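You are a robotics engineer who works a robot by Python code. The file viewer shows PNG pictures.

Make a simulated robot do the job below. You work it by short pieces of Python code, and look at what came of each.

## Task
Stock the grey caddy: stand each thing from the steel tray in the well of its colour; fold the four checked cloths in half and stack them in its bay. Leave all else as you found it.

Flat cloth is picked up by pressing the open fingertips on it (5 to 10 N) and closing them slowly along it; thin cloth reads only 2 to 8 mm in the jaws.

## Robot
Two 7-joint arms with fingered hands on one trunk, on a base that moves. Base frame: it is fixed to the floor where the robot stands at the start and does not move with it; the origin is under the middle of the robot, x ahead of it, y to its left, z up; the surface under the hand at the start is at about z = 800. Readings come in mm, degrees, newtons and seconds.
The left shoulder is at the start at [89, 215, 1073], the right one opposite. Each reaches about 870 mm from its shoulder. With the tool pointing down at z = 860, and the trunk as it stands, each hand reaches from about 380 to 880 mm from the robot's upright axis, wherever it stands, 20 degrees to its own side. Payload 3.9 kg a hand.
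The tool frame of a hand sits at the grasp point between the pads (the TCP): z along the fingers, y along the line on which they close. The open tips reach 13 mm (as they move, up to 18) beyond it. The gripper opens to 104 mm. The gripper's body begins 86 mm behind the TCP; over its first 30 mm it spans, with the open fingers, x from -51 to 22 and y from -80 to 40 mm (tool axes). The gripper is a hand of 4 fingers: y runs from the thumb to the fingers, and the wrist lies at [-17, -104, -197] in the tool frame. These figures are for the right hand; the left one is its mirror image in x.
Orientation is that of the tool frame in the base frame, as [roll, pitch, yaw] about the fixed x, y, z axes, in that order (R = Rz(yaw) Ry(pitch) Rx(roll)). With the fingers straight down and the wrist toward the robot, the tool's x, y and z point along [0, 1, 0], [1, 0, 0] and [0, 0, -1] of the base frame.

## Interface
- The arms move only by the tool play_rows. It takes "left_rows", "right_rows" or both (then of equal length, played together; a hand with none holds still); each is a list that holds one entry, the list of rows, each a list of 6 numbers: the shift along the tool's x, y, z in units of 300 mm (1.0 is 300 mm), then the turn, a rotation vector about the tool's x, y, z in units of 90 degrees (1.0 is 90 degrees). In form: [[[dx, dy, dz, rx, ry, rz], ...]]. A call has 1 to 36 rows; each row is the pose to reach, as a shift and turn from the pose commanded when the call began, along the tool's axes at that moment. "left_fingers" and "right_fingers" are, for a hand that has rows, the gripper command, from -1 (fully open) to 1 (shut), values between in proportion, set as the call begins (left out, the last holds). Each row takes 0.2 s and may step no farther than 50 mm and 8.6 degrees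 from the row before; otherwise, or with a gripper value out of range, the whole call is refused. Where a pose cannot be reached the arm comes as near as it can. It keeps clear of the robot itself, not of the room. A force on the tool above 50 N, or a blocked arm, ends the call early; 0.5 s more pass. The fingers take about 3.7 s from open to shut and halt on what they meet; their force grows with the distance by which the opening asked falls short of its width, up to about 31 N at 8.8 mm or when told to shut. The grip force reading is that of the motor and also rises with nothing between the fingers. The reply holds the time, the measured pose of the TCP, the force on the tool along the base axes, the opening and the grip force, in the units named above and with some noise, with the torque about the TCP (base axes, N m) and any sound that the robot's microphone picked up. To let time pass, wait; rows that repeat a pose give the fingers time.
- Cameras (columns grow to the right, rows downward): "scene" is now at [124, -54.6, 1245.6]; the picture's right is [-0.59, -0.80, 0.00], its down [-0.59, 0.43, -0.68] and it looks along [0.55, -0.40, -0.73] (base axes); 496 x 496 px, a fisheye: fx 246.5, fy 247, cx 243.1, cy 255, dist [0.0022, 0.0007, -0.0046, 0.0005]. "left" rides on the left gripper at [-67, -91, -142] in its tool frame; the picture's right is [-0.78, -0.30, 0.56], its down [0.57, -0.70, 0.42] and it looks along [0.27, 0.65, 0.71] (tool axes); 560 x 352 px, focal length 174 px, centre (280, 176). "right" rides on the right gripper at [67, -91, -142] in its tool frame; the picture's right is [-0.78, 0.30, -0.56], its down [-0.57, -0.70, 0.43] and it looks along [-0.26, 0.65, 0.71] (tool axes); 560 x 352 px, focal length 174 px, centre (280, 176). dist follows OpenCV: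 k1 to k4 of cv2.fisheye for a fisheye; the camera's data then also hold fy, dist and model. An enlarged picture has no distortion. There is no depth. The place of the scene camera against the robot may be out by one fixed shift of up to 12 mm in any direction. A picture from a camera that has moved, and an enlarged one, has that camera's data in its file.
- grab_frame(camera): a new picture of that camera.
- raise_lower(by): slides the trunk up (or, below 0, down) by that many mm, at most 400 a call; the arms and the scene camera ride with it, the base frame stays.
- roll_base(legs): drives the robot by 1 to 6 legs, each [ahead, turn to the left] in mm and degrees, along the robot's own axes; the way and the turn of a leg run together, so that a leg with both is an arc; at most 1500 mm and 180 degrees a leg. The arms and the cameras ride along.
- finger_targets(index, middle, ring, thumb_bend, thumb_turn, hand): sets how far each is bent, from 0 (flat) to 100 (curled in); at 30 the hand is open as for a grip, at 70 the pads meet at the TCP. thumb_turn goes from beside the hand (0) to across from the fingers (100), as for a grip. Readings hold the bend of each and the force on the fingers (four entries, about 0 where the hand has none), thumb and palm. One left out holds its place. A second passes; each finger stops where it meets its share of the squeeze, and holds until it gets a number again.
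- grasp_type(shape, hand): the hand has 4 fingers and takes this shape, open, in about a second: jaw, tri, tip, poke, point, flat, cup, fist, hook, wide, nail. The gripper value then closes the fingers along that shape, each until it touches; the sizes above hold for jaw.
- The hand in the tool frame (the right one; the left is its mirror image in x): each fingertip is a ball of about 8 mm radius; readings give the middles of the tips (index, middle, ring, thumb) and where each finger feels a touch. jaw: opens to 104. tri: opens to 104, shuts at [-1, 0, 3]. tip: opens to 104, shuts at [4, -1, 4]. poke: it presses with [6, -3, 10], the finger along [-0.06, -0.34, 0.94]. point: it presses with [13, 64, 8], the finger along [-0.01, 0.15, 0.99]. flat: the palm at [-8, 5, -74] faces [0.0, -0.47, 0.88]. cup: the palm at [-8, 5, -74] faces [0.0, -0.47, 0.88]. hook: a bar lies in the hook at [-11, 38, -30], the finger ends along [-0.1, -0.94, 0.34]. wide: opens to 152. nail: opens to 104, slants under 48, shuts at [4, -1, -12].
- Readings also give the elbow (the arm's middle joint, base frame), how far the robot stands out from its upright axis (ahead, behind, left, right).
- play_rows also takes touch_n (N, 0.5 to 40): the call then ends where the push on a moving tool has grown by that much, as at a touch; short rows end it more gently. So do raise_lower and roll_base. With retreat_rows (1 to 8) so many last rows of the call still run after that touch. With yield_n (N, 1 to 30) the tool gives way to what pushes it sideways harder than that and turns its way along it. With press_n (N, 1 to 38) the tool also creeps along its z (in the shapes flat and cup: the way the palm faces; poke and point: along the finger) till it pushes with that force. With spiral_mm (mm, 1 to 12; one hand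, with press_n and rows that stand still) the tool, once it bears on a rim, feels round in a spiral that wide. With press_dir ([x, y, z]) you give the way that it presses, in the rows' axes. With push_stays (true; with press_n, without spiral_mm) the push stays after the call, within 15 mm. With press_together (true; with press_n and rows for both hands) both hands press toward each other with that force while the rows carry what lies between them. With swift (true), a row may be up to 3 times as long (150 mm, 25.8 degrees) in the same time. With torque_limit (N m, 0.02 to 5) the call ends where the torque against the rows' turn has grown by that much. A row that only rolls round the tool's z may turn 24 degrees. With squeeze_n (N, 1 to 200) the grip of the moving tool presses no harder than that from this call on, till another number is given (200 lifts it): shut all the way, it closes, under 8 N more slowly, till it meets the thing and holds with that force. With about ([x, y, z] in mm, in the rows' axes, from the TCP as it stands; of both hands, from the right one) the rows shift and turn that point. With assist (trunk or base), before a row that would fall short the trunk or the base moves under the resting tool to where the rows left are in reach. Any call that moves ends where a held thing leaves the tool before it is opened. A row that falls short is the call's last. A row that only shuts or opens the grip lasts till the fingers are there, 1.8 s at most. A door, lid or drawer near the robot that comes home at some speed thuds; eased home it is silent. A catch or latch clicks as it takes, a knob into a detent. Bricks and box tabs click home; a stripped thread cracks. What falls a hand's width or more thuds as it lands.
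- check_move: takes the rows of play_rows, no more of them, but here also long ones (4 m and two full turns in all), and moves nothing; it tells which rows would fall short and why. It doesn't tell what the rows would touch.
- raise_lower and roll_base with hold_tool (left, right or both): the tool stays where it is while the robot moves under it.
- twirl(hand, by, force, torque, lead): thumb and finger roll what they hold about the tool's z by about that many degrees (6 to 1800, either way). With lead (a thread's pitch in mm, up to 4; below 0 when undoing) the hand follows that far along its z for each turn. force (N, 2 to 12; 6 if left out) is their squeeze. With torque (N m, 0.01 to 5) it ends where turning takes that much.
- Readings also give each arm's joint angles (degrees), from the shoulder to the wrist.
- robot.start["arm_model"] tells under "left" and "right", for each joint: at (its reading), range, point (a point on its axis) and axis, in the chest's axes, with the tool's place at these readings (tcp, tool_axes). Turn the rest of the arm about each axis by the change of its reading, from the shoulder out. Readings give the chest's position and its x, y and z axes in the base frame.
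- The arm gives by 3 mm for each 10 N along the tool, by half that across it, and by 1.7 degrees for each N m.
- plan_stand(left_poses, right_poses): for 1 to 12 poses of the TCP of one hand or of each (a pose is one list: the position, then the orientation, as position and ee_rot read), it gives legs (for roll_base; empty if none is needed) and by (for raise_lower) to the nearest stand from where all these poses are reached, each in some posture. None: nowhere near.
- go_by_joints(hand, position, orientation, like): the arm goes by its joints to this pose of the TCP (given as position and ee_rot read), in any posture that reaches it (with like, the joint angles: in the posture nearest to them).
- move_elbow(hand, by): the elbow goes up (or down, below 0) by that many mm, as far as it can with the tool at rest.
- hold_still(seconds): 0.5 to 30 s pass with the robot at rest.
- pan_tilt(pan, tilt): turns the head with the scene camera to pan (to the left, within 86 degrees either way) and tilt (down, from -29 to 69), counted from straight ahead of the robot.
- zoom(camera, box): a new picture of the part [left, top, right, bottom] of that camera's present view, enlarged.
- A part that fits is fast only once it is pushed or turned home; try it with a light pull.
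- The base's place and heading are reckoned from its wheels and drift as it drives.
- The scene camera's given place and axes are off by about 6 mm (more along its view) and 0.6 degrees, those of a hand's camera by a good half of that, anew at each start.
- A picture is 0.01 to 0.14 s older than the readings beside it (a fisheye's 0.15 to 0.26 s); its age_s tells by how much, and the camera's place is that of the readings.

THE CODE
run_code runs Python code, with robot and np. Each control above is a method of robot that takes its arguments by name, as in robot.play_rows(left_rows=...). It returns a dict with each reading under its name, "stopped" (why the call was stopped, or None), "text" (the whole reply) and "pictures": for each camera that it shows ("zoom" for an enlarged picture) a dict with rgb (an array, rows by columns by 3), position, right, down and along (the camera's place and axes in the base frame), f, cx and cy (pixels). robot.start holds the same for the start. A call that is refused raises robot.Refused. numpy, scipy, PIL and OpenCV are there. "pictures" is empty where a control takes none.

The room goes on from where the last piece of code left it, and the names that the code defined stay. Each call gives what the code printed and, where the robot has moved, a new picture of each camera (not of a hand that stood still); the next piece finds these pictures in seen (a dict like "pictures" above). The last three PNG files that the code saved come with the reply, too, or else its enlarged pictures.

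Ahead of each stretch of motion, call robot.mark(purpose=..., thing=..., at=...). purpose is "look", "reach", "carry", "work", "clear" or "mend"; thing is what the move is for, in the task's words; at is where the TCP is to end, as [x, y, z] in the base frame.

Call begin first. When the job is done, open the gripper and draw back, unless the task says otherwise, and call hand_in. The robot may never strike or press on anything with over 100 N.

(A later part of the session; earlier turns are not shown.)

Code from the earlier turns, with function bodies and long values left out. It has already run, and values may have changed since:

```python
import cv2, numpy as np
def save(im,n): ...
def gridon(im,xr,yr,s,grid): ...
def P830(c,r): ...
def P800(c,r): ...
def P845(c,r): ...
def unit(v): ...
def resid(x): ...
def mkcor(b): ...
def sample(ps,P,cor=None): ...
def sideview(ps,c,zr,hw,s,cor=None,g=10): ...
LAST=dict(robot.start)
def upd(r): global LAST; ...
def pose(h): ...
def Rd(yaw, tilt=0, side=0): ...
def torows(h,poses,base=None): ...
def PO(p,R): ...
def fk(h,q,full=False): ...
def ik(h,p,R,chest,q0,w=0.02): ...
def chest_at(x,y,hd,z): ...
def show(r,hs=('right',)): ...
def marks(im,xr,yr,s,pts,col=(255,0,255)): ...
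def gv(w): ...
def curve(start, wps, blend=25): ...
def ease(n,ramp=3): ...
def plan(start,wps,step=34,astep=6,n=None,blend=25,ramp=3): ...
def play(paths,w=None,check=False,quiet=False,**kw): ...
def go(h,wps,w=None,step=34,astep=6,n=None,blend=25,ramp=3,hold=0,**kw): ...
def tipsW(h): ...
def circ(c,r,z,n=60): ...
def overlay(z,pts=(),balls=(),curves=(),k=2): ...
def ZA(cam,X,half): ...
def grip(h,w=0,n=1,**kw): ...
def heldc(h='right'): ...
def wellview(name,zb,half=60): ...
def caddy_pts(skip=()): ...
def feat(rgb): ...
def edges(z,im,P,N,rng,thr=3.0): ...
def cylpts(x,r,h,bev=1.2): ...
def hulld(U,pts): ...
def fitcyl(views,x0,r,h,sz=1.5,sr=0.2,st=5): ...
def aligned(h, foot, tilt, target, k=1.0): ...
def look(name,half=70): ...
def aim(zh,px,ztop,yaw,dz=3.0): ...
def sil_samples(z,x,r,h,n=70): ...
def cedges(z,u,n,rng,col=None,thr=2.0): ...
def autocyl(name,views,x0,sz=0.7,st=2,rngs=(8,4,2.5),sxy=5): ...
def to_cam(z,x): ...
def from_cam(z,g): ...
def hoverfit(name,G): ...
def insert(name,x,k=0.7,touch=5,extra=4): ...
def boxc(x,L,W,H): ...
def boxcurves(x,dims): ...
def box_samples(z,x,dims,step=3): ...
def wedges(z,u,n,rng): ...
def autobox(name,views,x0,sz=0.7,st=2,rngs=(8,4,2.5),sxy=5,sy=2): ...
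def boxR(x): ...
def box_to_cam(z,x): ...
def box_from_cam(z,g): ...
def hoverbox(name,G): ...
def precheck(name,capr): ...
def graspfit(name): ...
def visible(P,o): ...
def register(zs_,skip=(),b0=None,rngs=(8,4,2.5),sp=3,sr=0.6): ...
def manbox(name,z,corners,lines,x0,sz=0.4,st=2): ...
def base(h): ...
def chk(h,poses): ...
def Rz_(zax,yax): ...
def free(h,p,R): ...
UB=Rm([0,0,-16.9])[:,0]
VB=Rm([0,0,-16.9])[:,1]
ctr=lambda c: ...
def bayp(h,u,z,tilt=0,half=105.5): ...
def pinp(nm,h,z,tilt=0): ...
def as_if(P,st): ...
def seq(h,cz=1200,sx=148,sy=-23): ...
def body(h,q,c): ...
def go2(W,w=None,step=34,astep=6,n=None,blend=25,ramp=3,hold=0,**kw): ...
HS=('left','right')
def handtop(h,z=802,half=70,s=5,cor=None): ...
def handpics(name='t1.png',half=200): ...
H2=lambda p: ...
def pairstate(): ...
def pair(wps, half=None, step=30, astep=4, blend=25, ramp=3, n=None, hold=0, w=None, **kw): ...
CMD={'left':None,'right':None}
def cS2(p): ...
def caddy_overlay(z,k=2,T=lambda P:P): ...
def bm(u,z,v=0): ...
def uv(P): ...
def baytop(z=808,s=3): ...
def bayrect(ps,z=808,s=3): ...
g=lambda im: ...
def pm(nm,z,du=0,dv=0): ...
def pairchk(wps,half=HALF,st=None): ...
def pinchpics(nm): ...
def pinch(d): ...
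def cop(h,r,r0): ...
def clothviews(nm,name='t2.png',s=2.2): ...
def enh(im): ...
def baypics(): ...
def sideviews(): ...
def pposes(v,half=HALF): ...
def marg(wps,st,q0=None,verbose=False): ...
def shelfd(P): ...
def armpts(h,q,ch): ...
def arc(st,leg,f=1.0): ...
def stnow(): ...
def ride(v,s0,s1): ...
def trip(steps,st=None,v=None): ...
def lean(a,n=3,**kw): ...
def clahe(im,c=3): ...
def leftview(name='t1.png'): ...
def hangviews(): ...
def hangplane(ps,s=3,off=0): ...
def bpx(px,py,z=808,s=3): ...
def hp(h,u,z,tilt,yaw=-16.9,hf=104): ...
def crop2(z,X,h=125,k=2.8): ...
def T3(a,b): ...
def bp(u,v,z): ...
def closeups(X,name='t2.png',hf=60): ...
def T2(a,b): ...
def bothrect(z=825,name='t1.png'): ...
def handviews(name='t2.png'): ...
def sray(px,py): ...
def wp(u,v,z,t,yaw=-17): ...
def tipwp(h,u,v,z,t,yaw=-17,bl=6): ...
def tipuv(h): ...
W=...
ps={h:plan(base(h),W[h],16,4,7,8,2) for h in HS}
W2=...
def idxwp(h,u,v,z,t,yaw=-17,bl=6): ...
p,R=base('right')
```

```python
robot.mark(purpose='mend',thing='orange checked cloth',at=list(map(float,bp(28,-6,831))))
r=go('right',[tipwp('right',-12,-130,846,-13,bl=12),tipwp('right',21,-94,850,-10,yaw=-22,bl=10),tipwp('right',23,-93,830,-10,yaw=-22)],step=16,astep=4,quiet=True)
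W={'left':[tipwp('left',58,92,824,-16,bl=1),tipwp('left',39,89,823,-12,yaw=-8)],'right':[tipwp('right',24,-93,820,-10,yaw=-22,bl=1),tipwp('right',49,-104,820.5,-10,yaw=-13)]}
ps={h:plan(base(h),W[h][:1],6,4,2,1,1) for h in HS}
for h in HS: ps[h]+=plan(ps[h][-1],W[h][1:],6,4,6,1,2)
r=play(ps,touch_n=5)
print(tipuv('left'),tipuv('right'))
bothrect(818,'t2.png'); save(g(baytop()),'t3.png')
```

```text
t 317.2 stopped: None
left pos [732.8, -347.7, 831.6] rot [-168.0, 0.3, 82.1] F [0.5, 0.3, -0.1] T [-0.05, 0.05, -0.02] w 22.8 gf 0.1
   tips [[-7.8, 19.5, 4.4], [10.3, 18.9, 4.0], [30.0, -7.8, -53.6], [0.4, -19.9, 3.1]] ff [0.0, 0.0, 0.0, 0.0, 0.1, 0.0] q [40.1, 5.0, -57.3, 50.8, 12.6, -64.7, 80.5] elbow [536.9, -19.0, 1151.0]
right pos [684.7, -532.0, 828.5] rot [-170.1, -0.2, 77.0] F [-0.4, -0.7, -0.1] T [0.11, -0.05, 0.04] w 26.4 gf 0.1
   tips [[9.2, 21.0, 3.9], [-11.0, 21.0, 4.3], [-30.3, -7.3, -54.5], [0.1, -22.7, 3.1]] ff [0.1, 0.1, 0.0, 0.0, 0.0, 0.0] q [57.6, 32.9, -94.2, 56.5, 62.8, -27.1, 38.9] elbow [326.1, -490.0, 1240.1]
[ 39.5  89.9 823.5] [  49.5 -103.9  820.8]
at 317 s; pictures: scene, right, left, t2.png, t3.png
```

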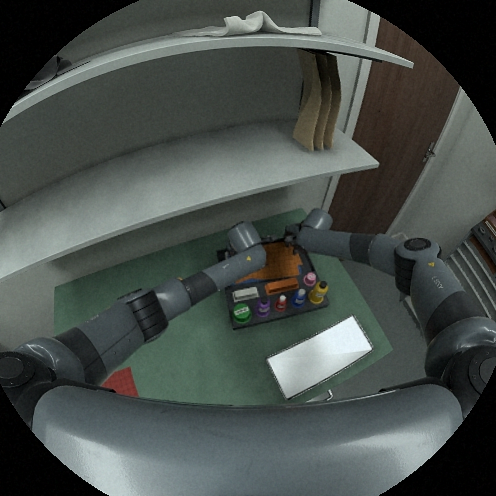

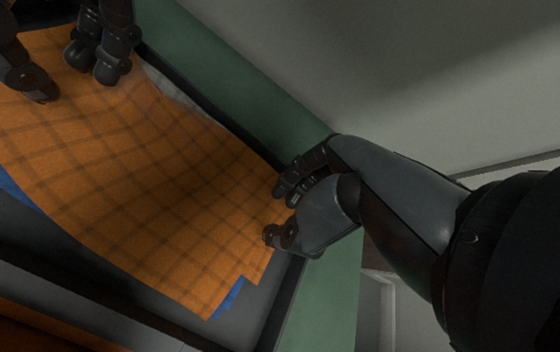

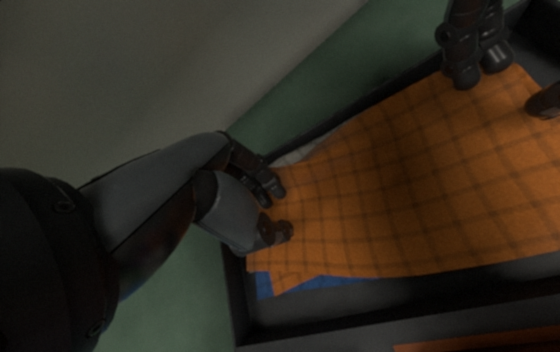

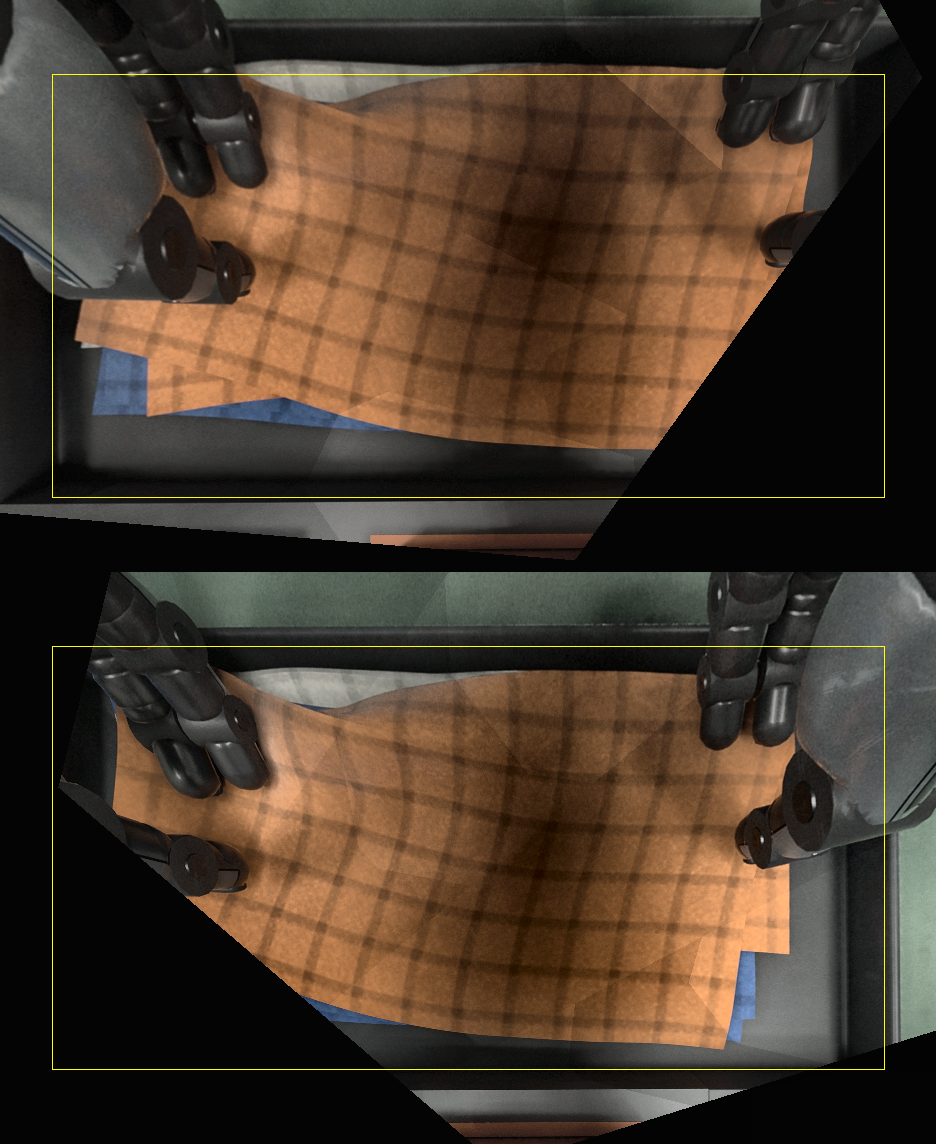

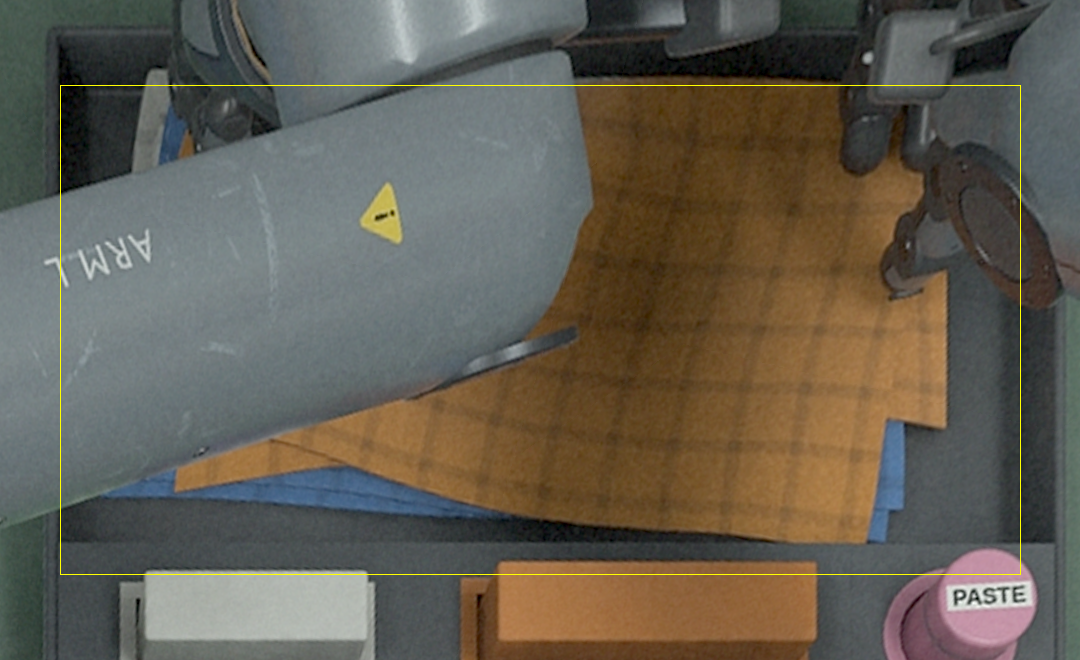

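```python
def offwp(u,v,z,t,off,yaw=-17,bl=6):
    R=Rd(yaw,t); return (bp(u,v,z)-R@np.array(off),R,bl)
OI=[7.9,12.8,4.1]
robot.mark(purpose='mend',thing='orange checked cloth',at=list(map(float,bp(-50,-124,823))))
r=go('right',[offwp(42,-97,842,-12,OI,bl=10),offwp(-16,-115,842,-20,OI,bl=10),offwp(-21,-116.5,818,-20,OI)],w=7,step=14,astep=4,hold=1,quiet=True)
print([uv(t) for t in tipsW('right')],r['right_ft_force'])
bothrect(814,'t2.png')
```

```text
[array([ -21.5, -115.7,  818.2]), array([ -22.1, -135.1,  819.1]), array([ -18.9, -154.7,  879.5]), array([ -42.6, -124.3,  828.8])] [-0.4, -0.6, 0.1]
at 320 s; pictures: scene, right, t2.png
```

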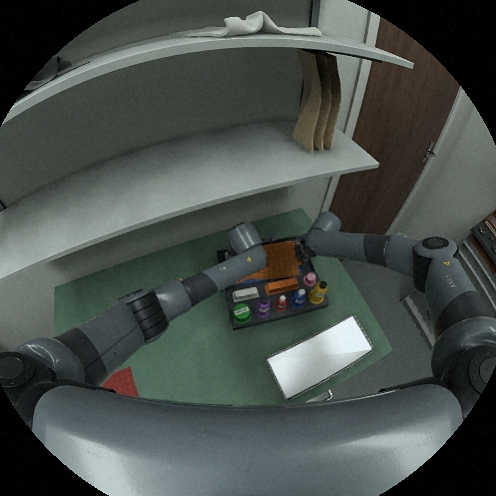

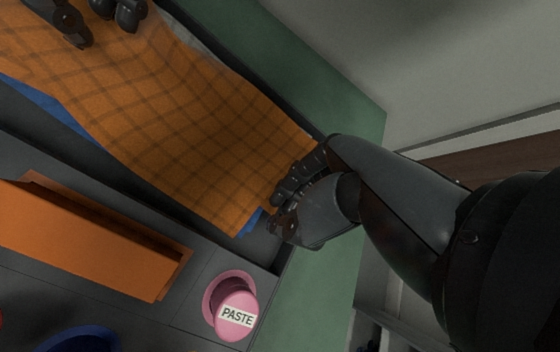

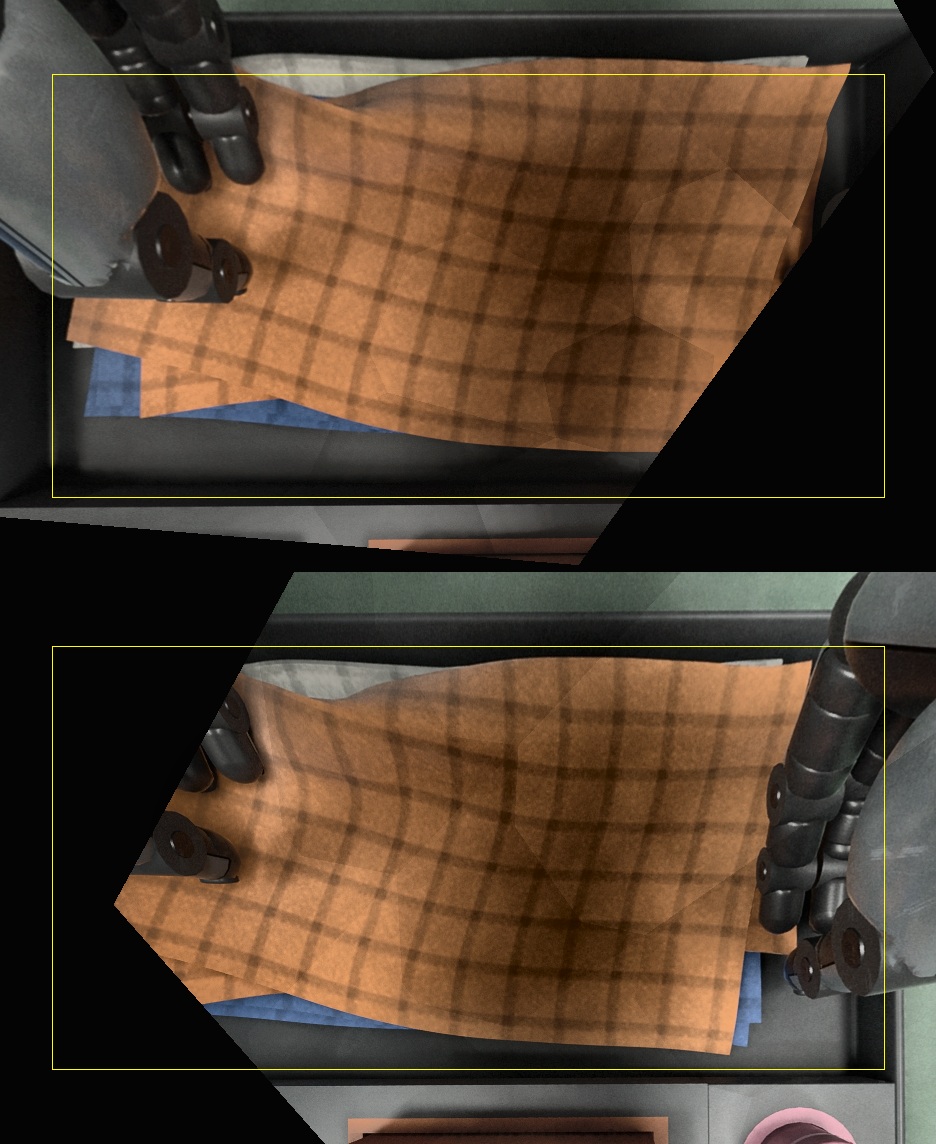

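```python
def down(h): return [float(x) for x in base(h)[1].T@np.array([0,0,-1.])]
p,R=base('right')
ps=[(p+[0,0,-3],R),(p+[0,0,-4],R),(p+[0,0,-4],R)]+[(p+[0,0,-4]-d*UB+0.1*d*VB,R) for d in (2,6,10,14,17,19)]
r=play({'right':ps},press_n=2,press_dir=down('right'))
print([uv(t) for t in tipsW('right')])
bothrect(814,'t2.png'); save(g(baytop()),'t3.png')
```

```text
t 321.7 stopped: None
right pos [604.0, -526.2, 818.8] rot [-160.2, -0.4, 73.1] F [0.4, -1.7, 2.7] T [0.1, -0.12, -0.01] w 8.0 gf 0.1
   tips [[8.3, 11.2, 4.3], [-11.1, 10.3, 3.5], [-30.3, -7.3, -54.5], [-0.2, -12.3, 1.5]] ff [0.0, 0.1, 0.0, 0.1, 0.0, 0.1] q [55.7, 42.7, -95.0, 71.3, 62.5, -35.6, 44.3] elbow [289.0, -521.7, 1253.0]
[array([ -40.3, -114. ,  811. ]), array([ -40.9, -133.4,  811.9]), array([ -37.8, -153. ,  872.3]), array([ -61.4, -122.6,  821.6])]
at 322 s; pictures: scene, right, t2.png, t3.png
```

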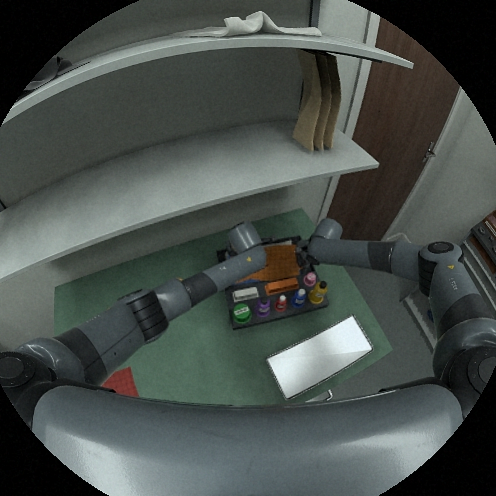

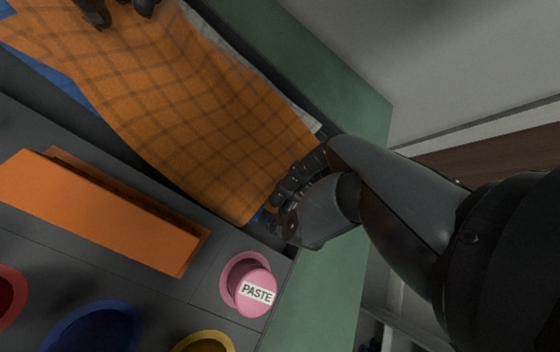

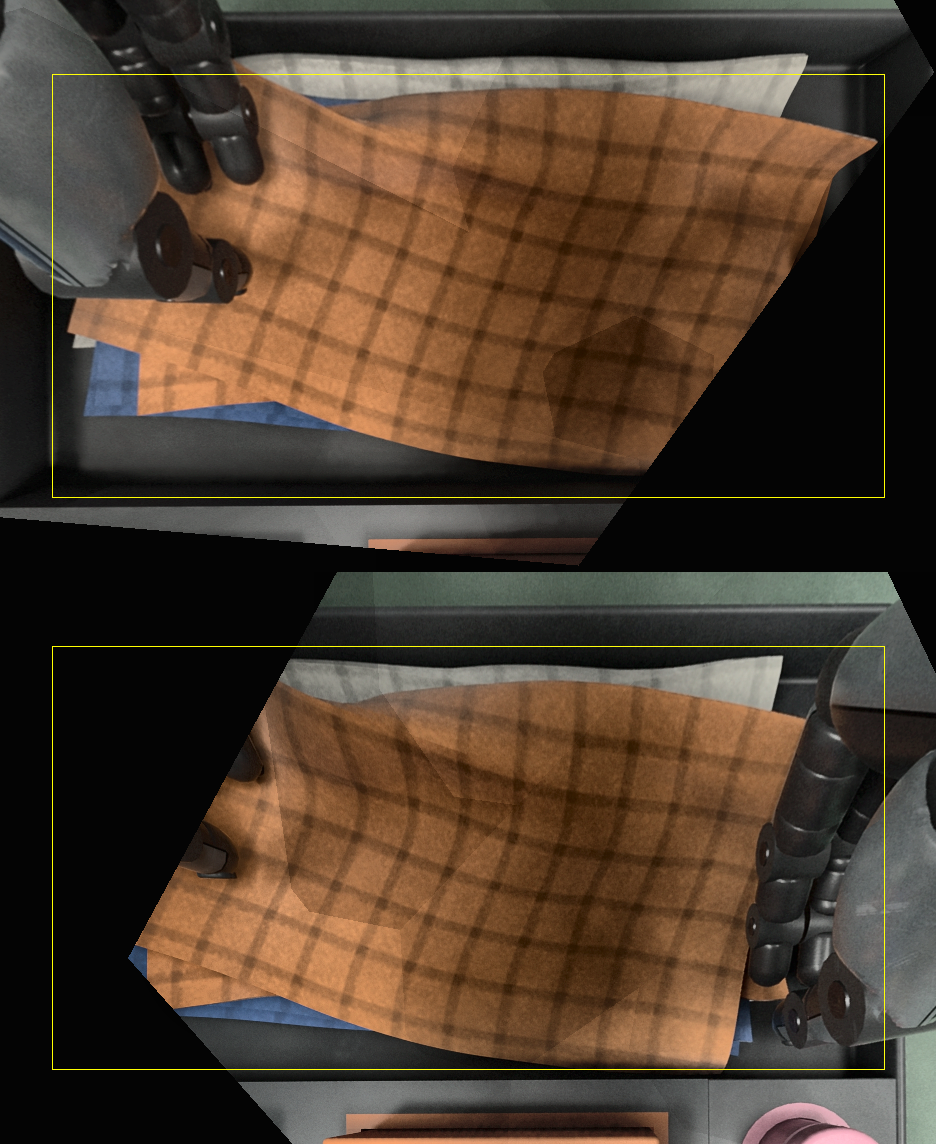

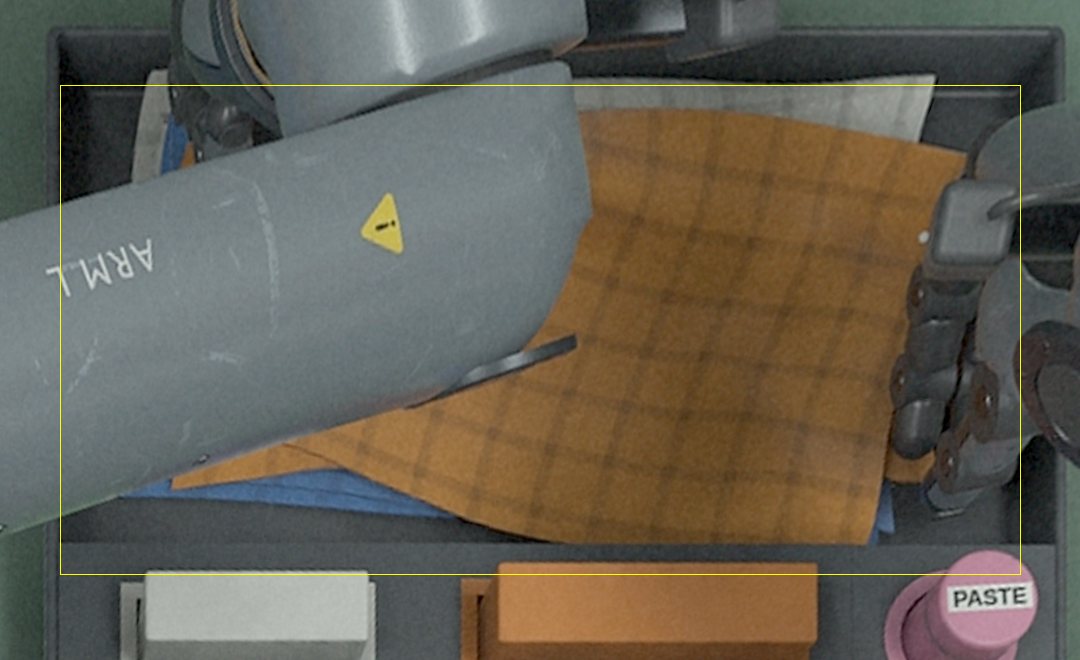

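```python
robot.mark(purpose='mend',thing='orange checked cloth',at=list(map(float,bp(24,-6,826))))
p,R=base('right')
r=go('right',[(p+[0,0,24],R,10),tipwp('right',16,-90,843,-14,yaw=-23,bl=10),tipwp('right',19,-88,825,-12,yaw=-24)],step=16,astep=4,quiet=True)
W={'left':[tipwp('left',40,90,819.5,-12,yaw=-8,bl=1),tipwp('left',17,83,819,-10,yaw=0)],'right':[tipwp('right',19,-88,816.3,-12,yaw=-24,bl=1),tipwp('right',48,-95,816.8,-10,yaw=-12)]}
ps={h:plan(base(h),W[h][:1],6,4,2,1,1) for h in HS}
for h in HS: ps[h]+=plan(ps[h][-1],W[h][1:],6,4,7,1,2)
r=play(ps,touch_n=5)
print(tipuv('left'),tipuv('right'))
bothrect(814,'t2.png'); save(g(baytop()),'t3.png')
```

```text
t 325.3 stopped: stopped in row 3 (left hand): the force on the tool changed by as much as was asked (hand on the other arm); the commanded pose now lies on the row's line, as far along as the tool got
left pos [733.7, -347.7, 829.0] rot [-167.8, 0.0, 82.0] F [0.8, 0.9, -0.1] T [-0.15, 0.12, -0.03] w 22.8 gf 0.1
   tips [[-7.8, 19.5, 4.4], [10.3, 18.9, 4.0], [30.0, -7.8, -53.6], [0.4, -19.9, 3.1]] ff [0.1, 0.0, 0.0, 0.0, 0.0, 0.0] q [40.6, 4.4, -57.4, 49.1, 12.9, -63.9, 80.1] elbow [535.8, -22.1, 1153.0]
right pos [670.5, -508.1, 826.7] rot [-168.0, -0.8, 66.3] F [-1.1, -1.5, 0.1] T [0.24, -0.16, 0.12] w 8.0 gf 0.1
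   tips [[8.3, 11.2, 4.3], [-11.1, 10.3, 3.5], [-30.3, -7.3, -54.5], [0.3, -12.7, 3.0]] ff [0.0, 0.0, 0.0, 0.0, 0.0, 0.1] q [54.7, 34.8, -91.5, 63.6, 49.9, -34.8, 59.0] elbow [312.1, -496.1, 1233.0]
[ 40.3  90.2 820.8] [ 18.5 -88.1 820.6]
at 325 s; pictures: scene, right, t2.png, t3.png
```

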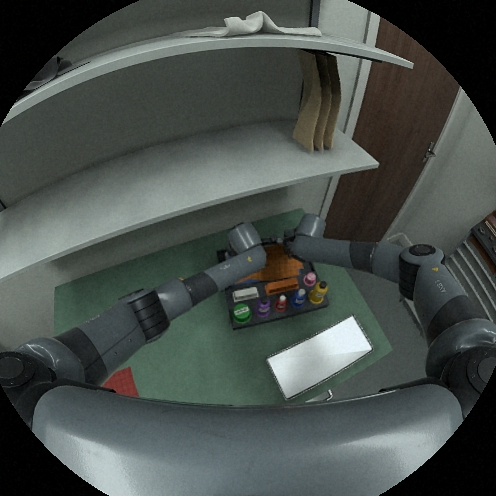

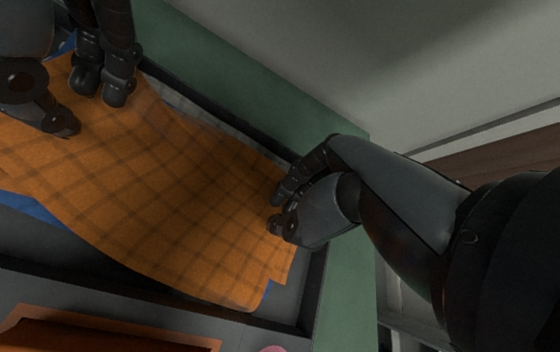

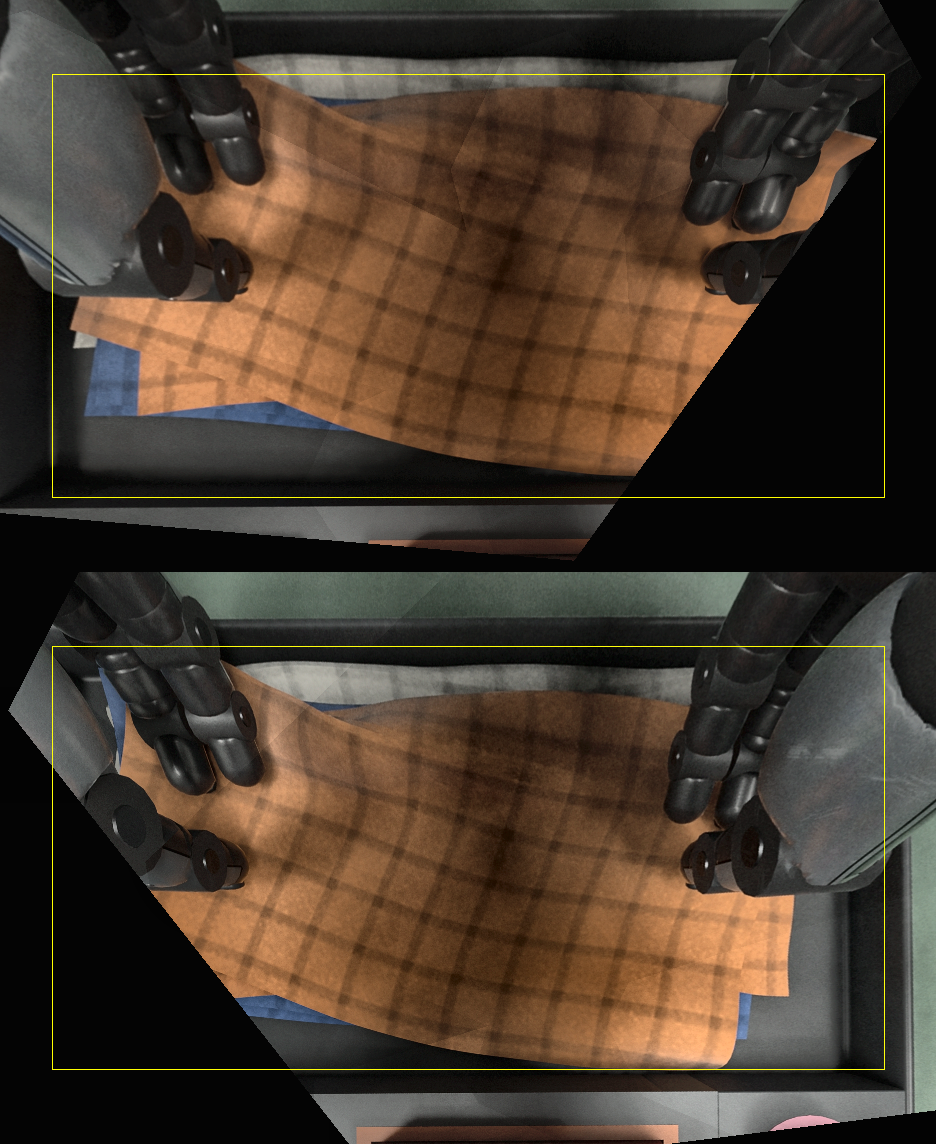

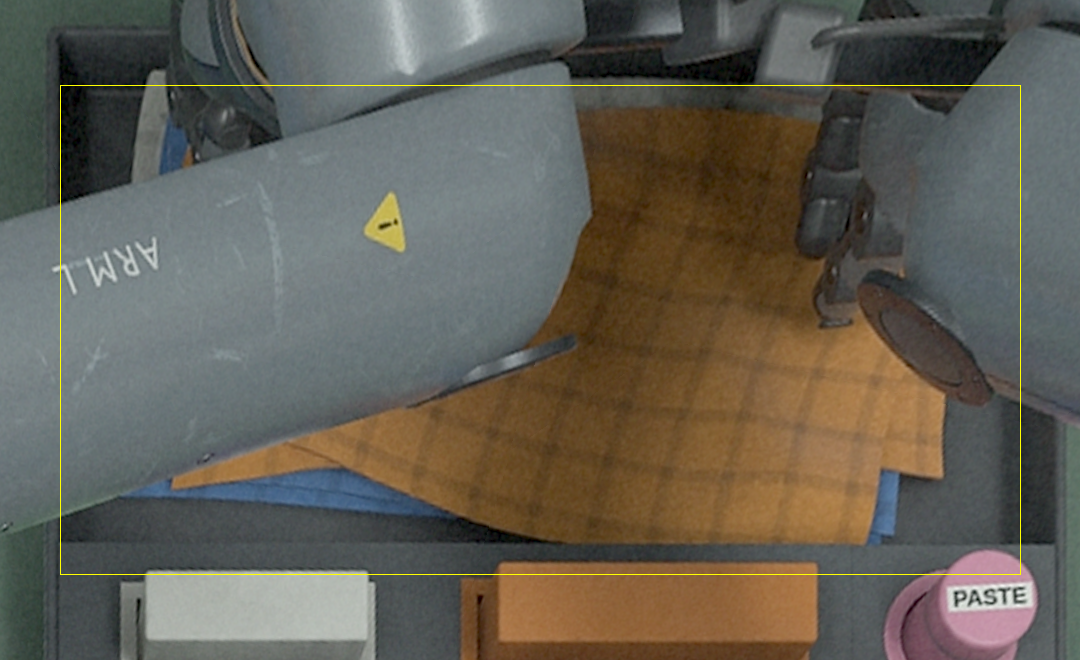

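```python
CMD['left']=CMD['right']=None
W={'left':[tipwp('left',40,91,822,-13,yaw=-19,bl=1),tipwp('left',39,90,819.3,-13,yaw=-21,bl=1),tipwp('left',17,84,819,-13,yaw=-21)],
   'right':[tipwp('right',19,-89,820.5,-12,yaw=-15,bl=1),tipwp('right',20,-89,816.3,-12,yaw=-14,bl=1),tipwp('right',48,-95,816.8,-10,yaw=-12)]}
ps={h:plan(base(h),W[h][:2],6,5,4,1,1) for h in HS}
for h in HS: ps[h]+=plan(ps[h][-1],W[h][2:],6,4,7,1,2)
r=play(ps,touch_n=5)
print(tipuv('left'),tipuv('right'))
bothrect(814,'t2.png'); save(g(baytop()),'t3.png')
```

```text
t 327.9 stopped: None
left pos [711.3, -343.4, 826.5] rot [-167.4, -0.8, 69.2] F [0.8, 0.1, 0.6] T [-0.05, 0.01, -0.01] w 22.8 gf 0.0
   tips [[-7.8, 19.5, 4.4], [10.3, 18.9, 4.0], [30.0, -7.8, -53.6], [0.4, -19.9, 3.1]] ff [0.1, 0.0, 0.1, 0.0, 0.0, 0.0] q [37.3, 8.0, -59.0, 57.2, 13.5, -62.6, 69.7] elbow [537.0, 1.0, 1142.8]
right pos [695.6, -524.7, 822.8] rot [-169.7, 0.3, 77.9] F [-0.6, -0.4, -0.1] T [0.06, -0.08, 0.02] w 8.0 gf 0.1
   tips [[8.3, 11.2, 4.3], [-11.1, 10.3, 3.5], [-30.3, -7.3, -54.5], [0.3, -12.7, 3.0]] ff [0.2, 0.0, 0.0, 0.0, 0.0, 0.0] q [57.3, 28.4, -92.7, 50.8, 65.4, -27.9, 34.1] elbow [338.0, -472.9, 1232.0]
[ 18.   83.9 818.2] [ 47.8 -94.9 817. ]
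at 328 s; pictures: scene, right, left, t2.png, t3.png
```

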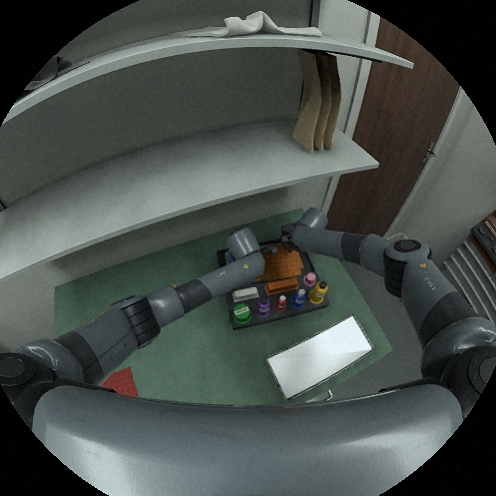

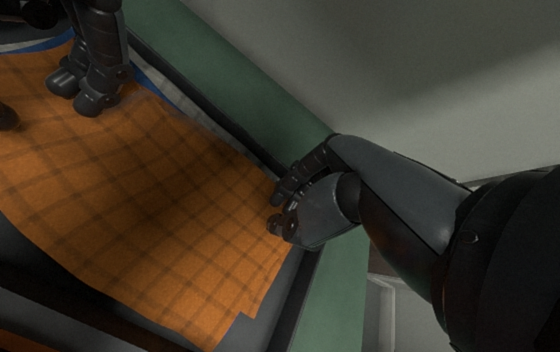

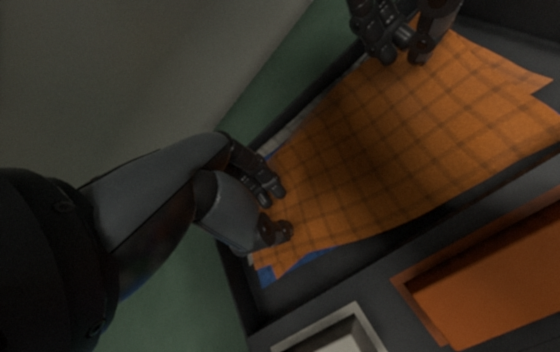

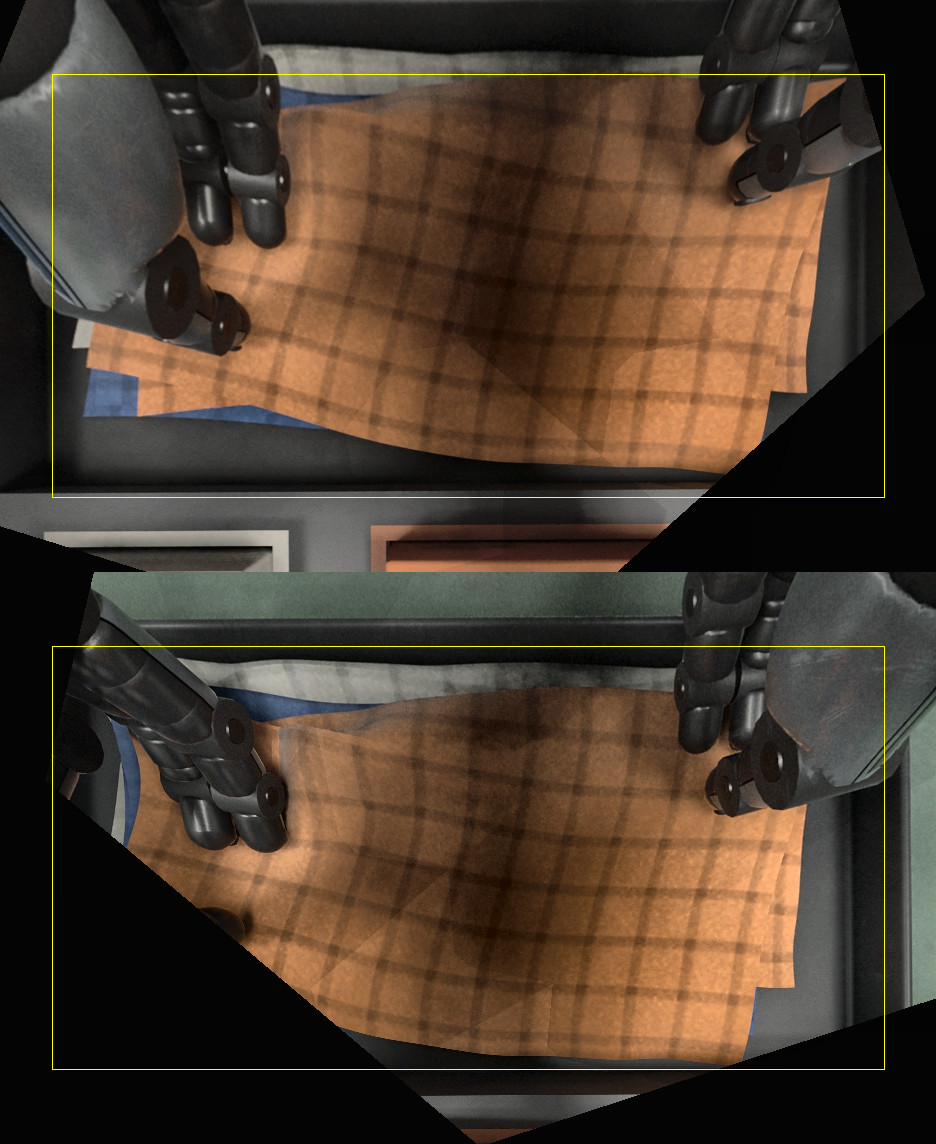

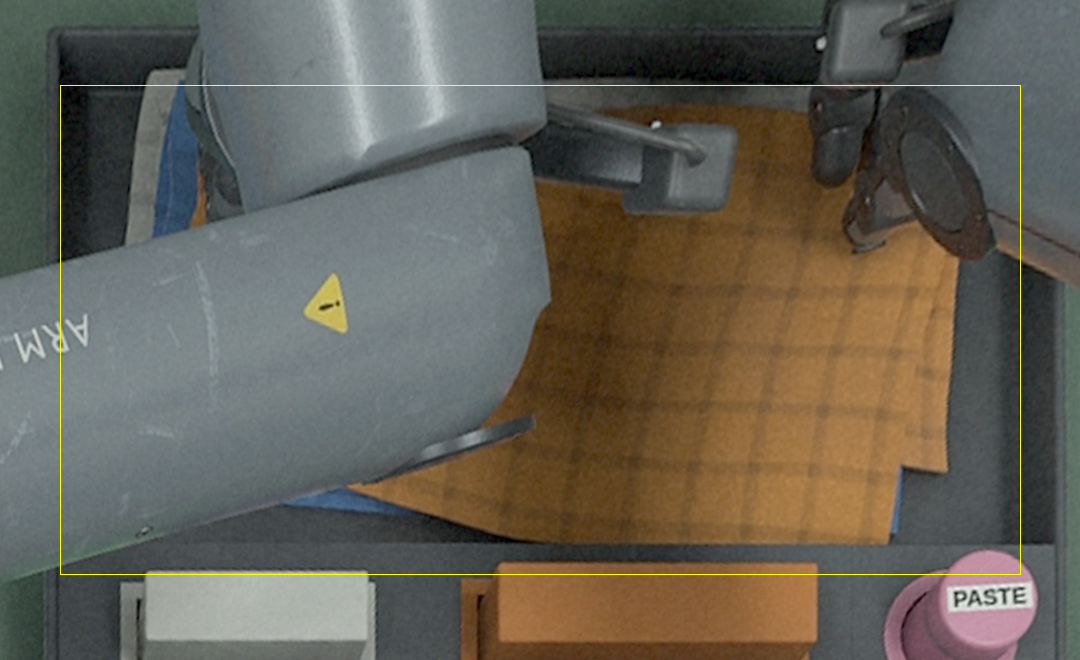

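```python
r=go('right',[tipwp('right',44,-96,830,-10,yaw=-12,bl=6),tipwp('right',16,-97,829,-12,yaw=-12,bl=6),tipwp('right',14,-97,818,-12,yaw=-12)],step=14,astep=4,quiet=True)
W={'left':[tipwp('left',17,84,818.2,-13,yaw=-21,bl=1),tipwp('left',0,74,818,-13,yaw=-20)],
   'right':[tipwp('right',14,-97,813.6,-12,yaw=-12,bl=1),tipwp('right',40,-106,814.2,-11,yaw=-9)]}
ps={h:plan(base(h),W[h][:1],6,5,2,1,1) for h in HS}
for h in HS: ps[h]+=plan(ps[h][-1],W[h][1:],6,4,7,1,2)
r=play(ps,touch_n=6)
print(tipuv('left'),tipuv('right'))
bothrect(814,'t2.png'); save(g(baytop()),'t3.png')
```

```text
t 331.7 stopped: None
left pos [690.6, -347.1, 826.3] rot [-167.2, 0.5, 69.9] F [1.6, -0.2, 1.8] T [-0.04, 0.02, -0.02] w 22.4 gf 0.1
   tips [[-7.3, 18.9, 3.9], [10.3, 18.9, 4.0], [30.0, -7.8, -53.6], [0.4, -19.9, 3.1]] ff [0.0, 0.1, 0.0, 0.0, 0.0, 0.0] q [35.2, 7.7, -59.2, 60.0, 11.6, -63.6, 72.0] elbow [529.9, 5.8, 1136.9]
right pos [684.6, -532.8, 821.1] rot [-168.8, 0.3, 80.8] F [-1.6, 0.4, 2.1] T [0.1, -0.12, 0.05] w 7.2 gf 0.0
   tips [[8.3, 11.2, 4.3], [-11.1, 10.3, 3.5], [-30.3, -7.3, -54.5], [0.3, -12.7, 3.0]] ff [0.0, 0.0, 0.0, 0.0, 0.0, 0.1] q [57.5, 29.6, -93.4, 50.9, 71.0, -27.4, 26.6] elbow [335.8, -477.0, 1236.1]
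[ -1.   74.7 818.2] [  39.6 -105.3  815.2]
at 332 s; pictures: scene, right, left, t2.png, t3.png
```

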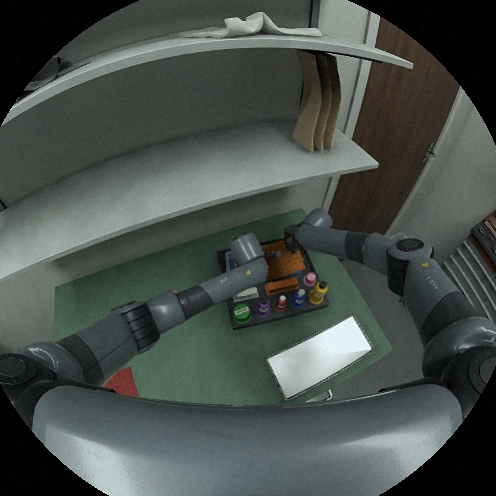

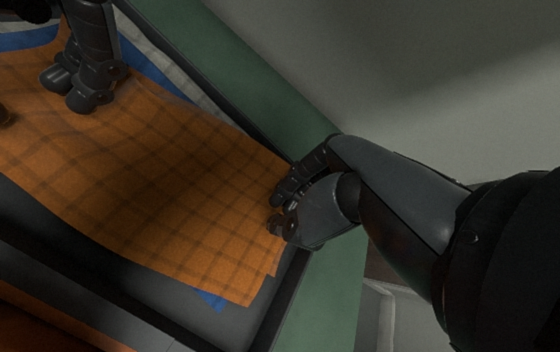

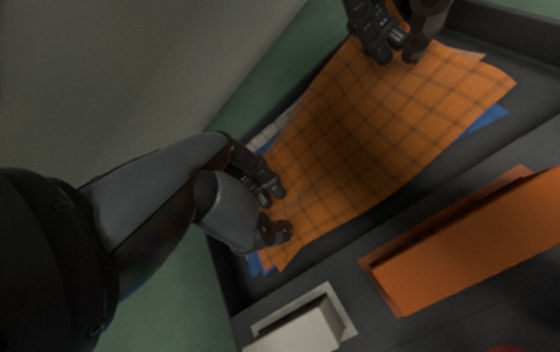

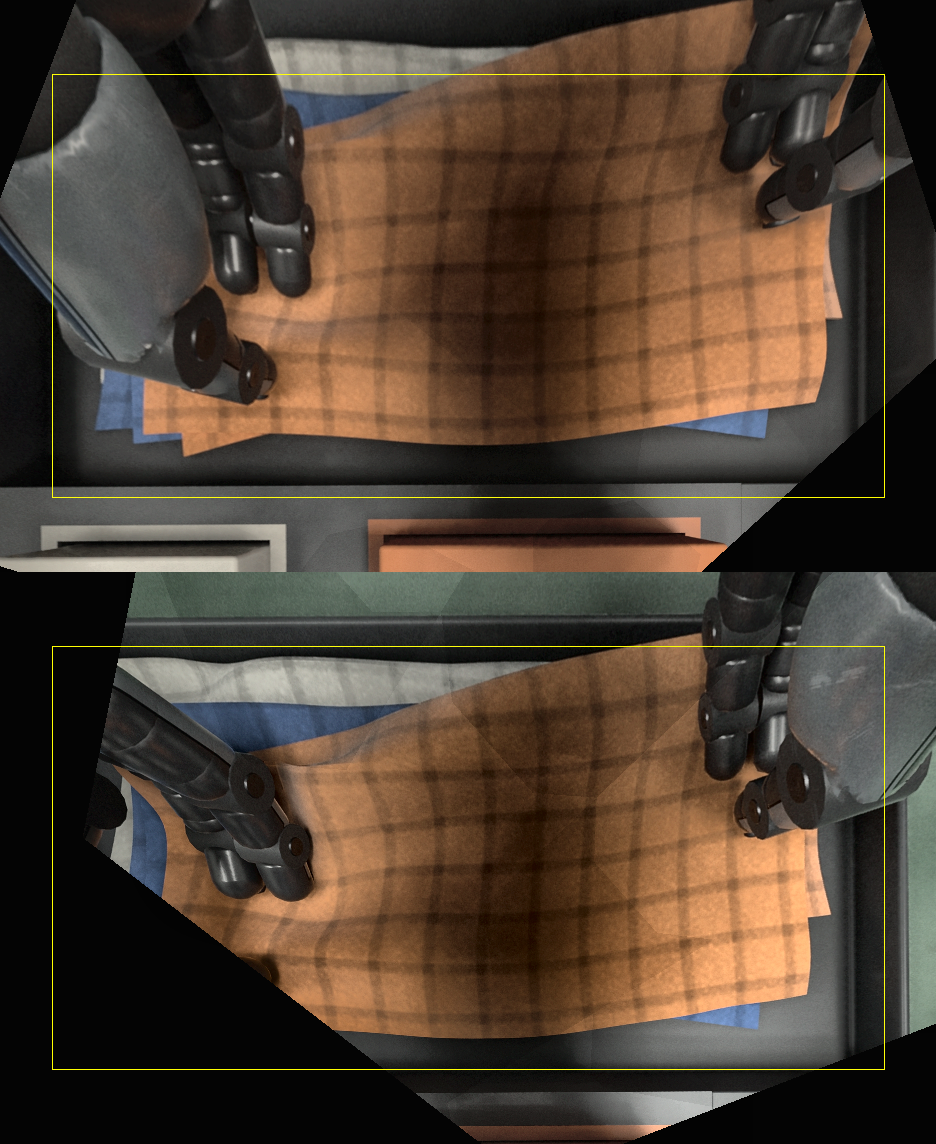

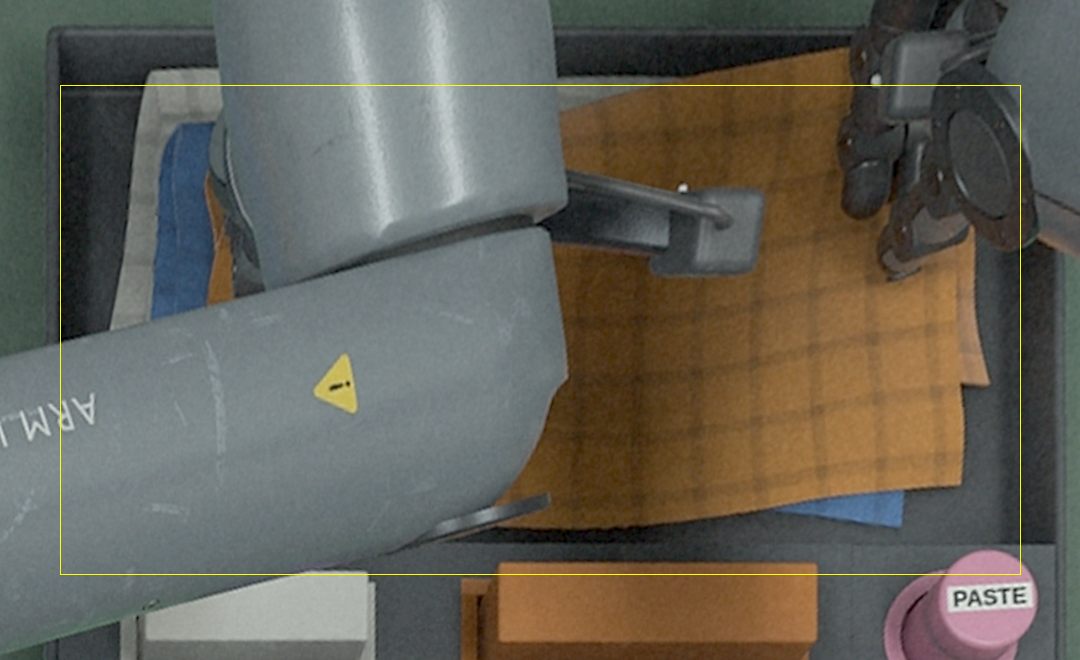

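```python
CMD['left']=CMD['right']=None
W={}
for h,(du,dv) in {'left':(7,8),'right':(-24,6)}.items():
    p,R=base(h); W[h]=[(p+du*UB+dv*VB,R)]
r=go2(W,step=6,ramp=2,touch_n=6)
print(tipuv('left'),tipuv('right'))
bothrect(814,'t2.png'); save(g(baytop()),'t3.png')
```

```text
t 333.6 stopped: None
left pos [699.2, -342.4, 826.5] rot [-167.2, 0.5, 69.9] F [-0.3, -0.2, 1.0] T [-0.03, 0.01, -0.01] w 23.6 gf 0.1
   tips [[-7.3, 18.9, 3.9], [11.2, 19.4, 2.9], [30.0, -7.8, -53.6], [0.4, -19.9, 3.1]] ff [0.1, 0.0, 0.0, 0.0, 0.0, 0.1] q [35.3, 8.5, -58.6, 60.1, 12.2, -63.2, 71.0] elbow [533.0, 9.2, 1137.8]
right pos [663.4, -521.1, 821.4] rot [-168.8, 0.3, 80.7] F [-0.1, -1.1, 0.8] T [0.12, -0.11, 0.04] w 4.8 gf 0.0
   tips [[8.3, 11.2, 4.3], [-11.1, 10.3, 3.5], [-30.3, -7.3, -54.5], [0.3, -12.7, 3.0]] ff [0.0, 0.0, 0.1, 0.0, 0.0, 0.1] q [55.8, 35.6, -93.7, 61.6, 59.9, -27.7, 37.8] elbow [312.1, -499.1, 1239.0]
[  6.3  82.1 818.9] [  15.9 -100.3  815.5]
at 334 s; pictures: scene, right, left, t2.png, t3.png
```

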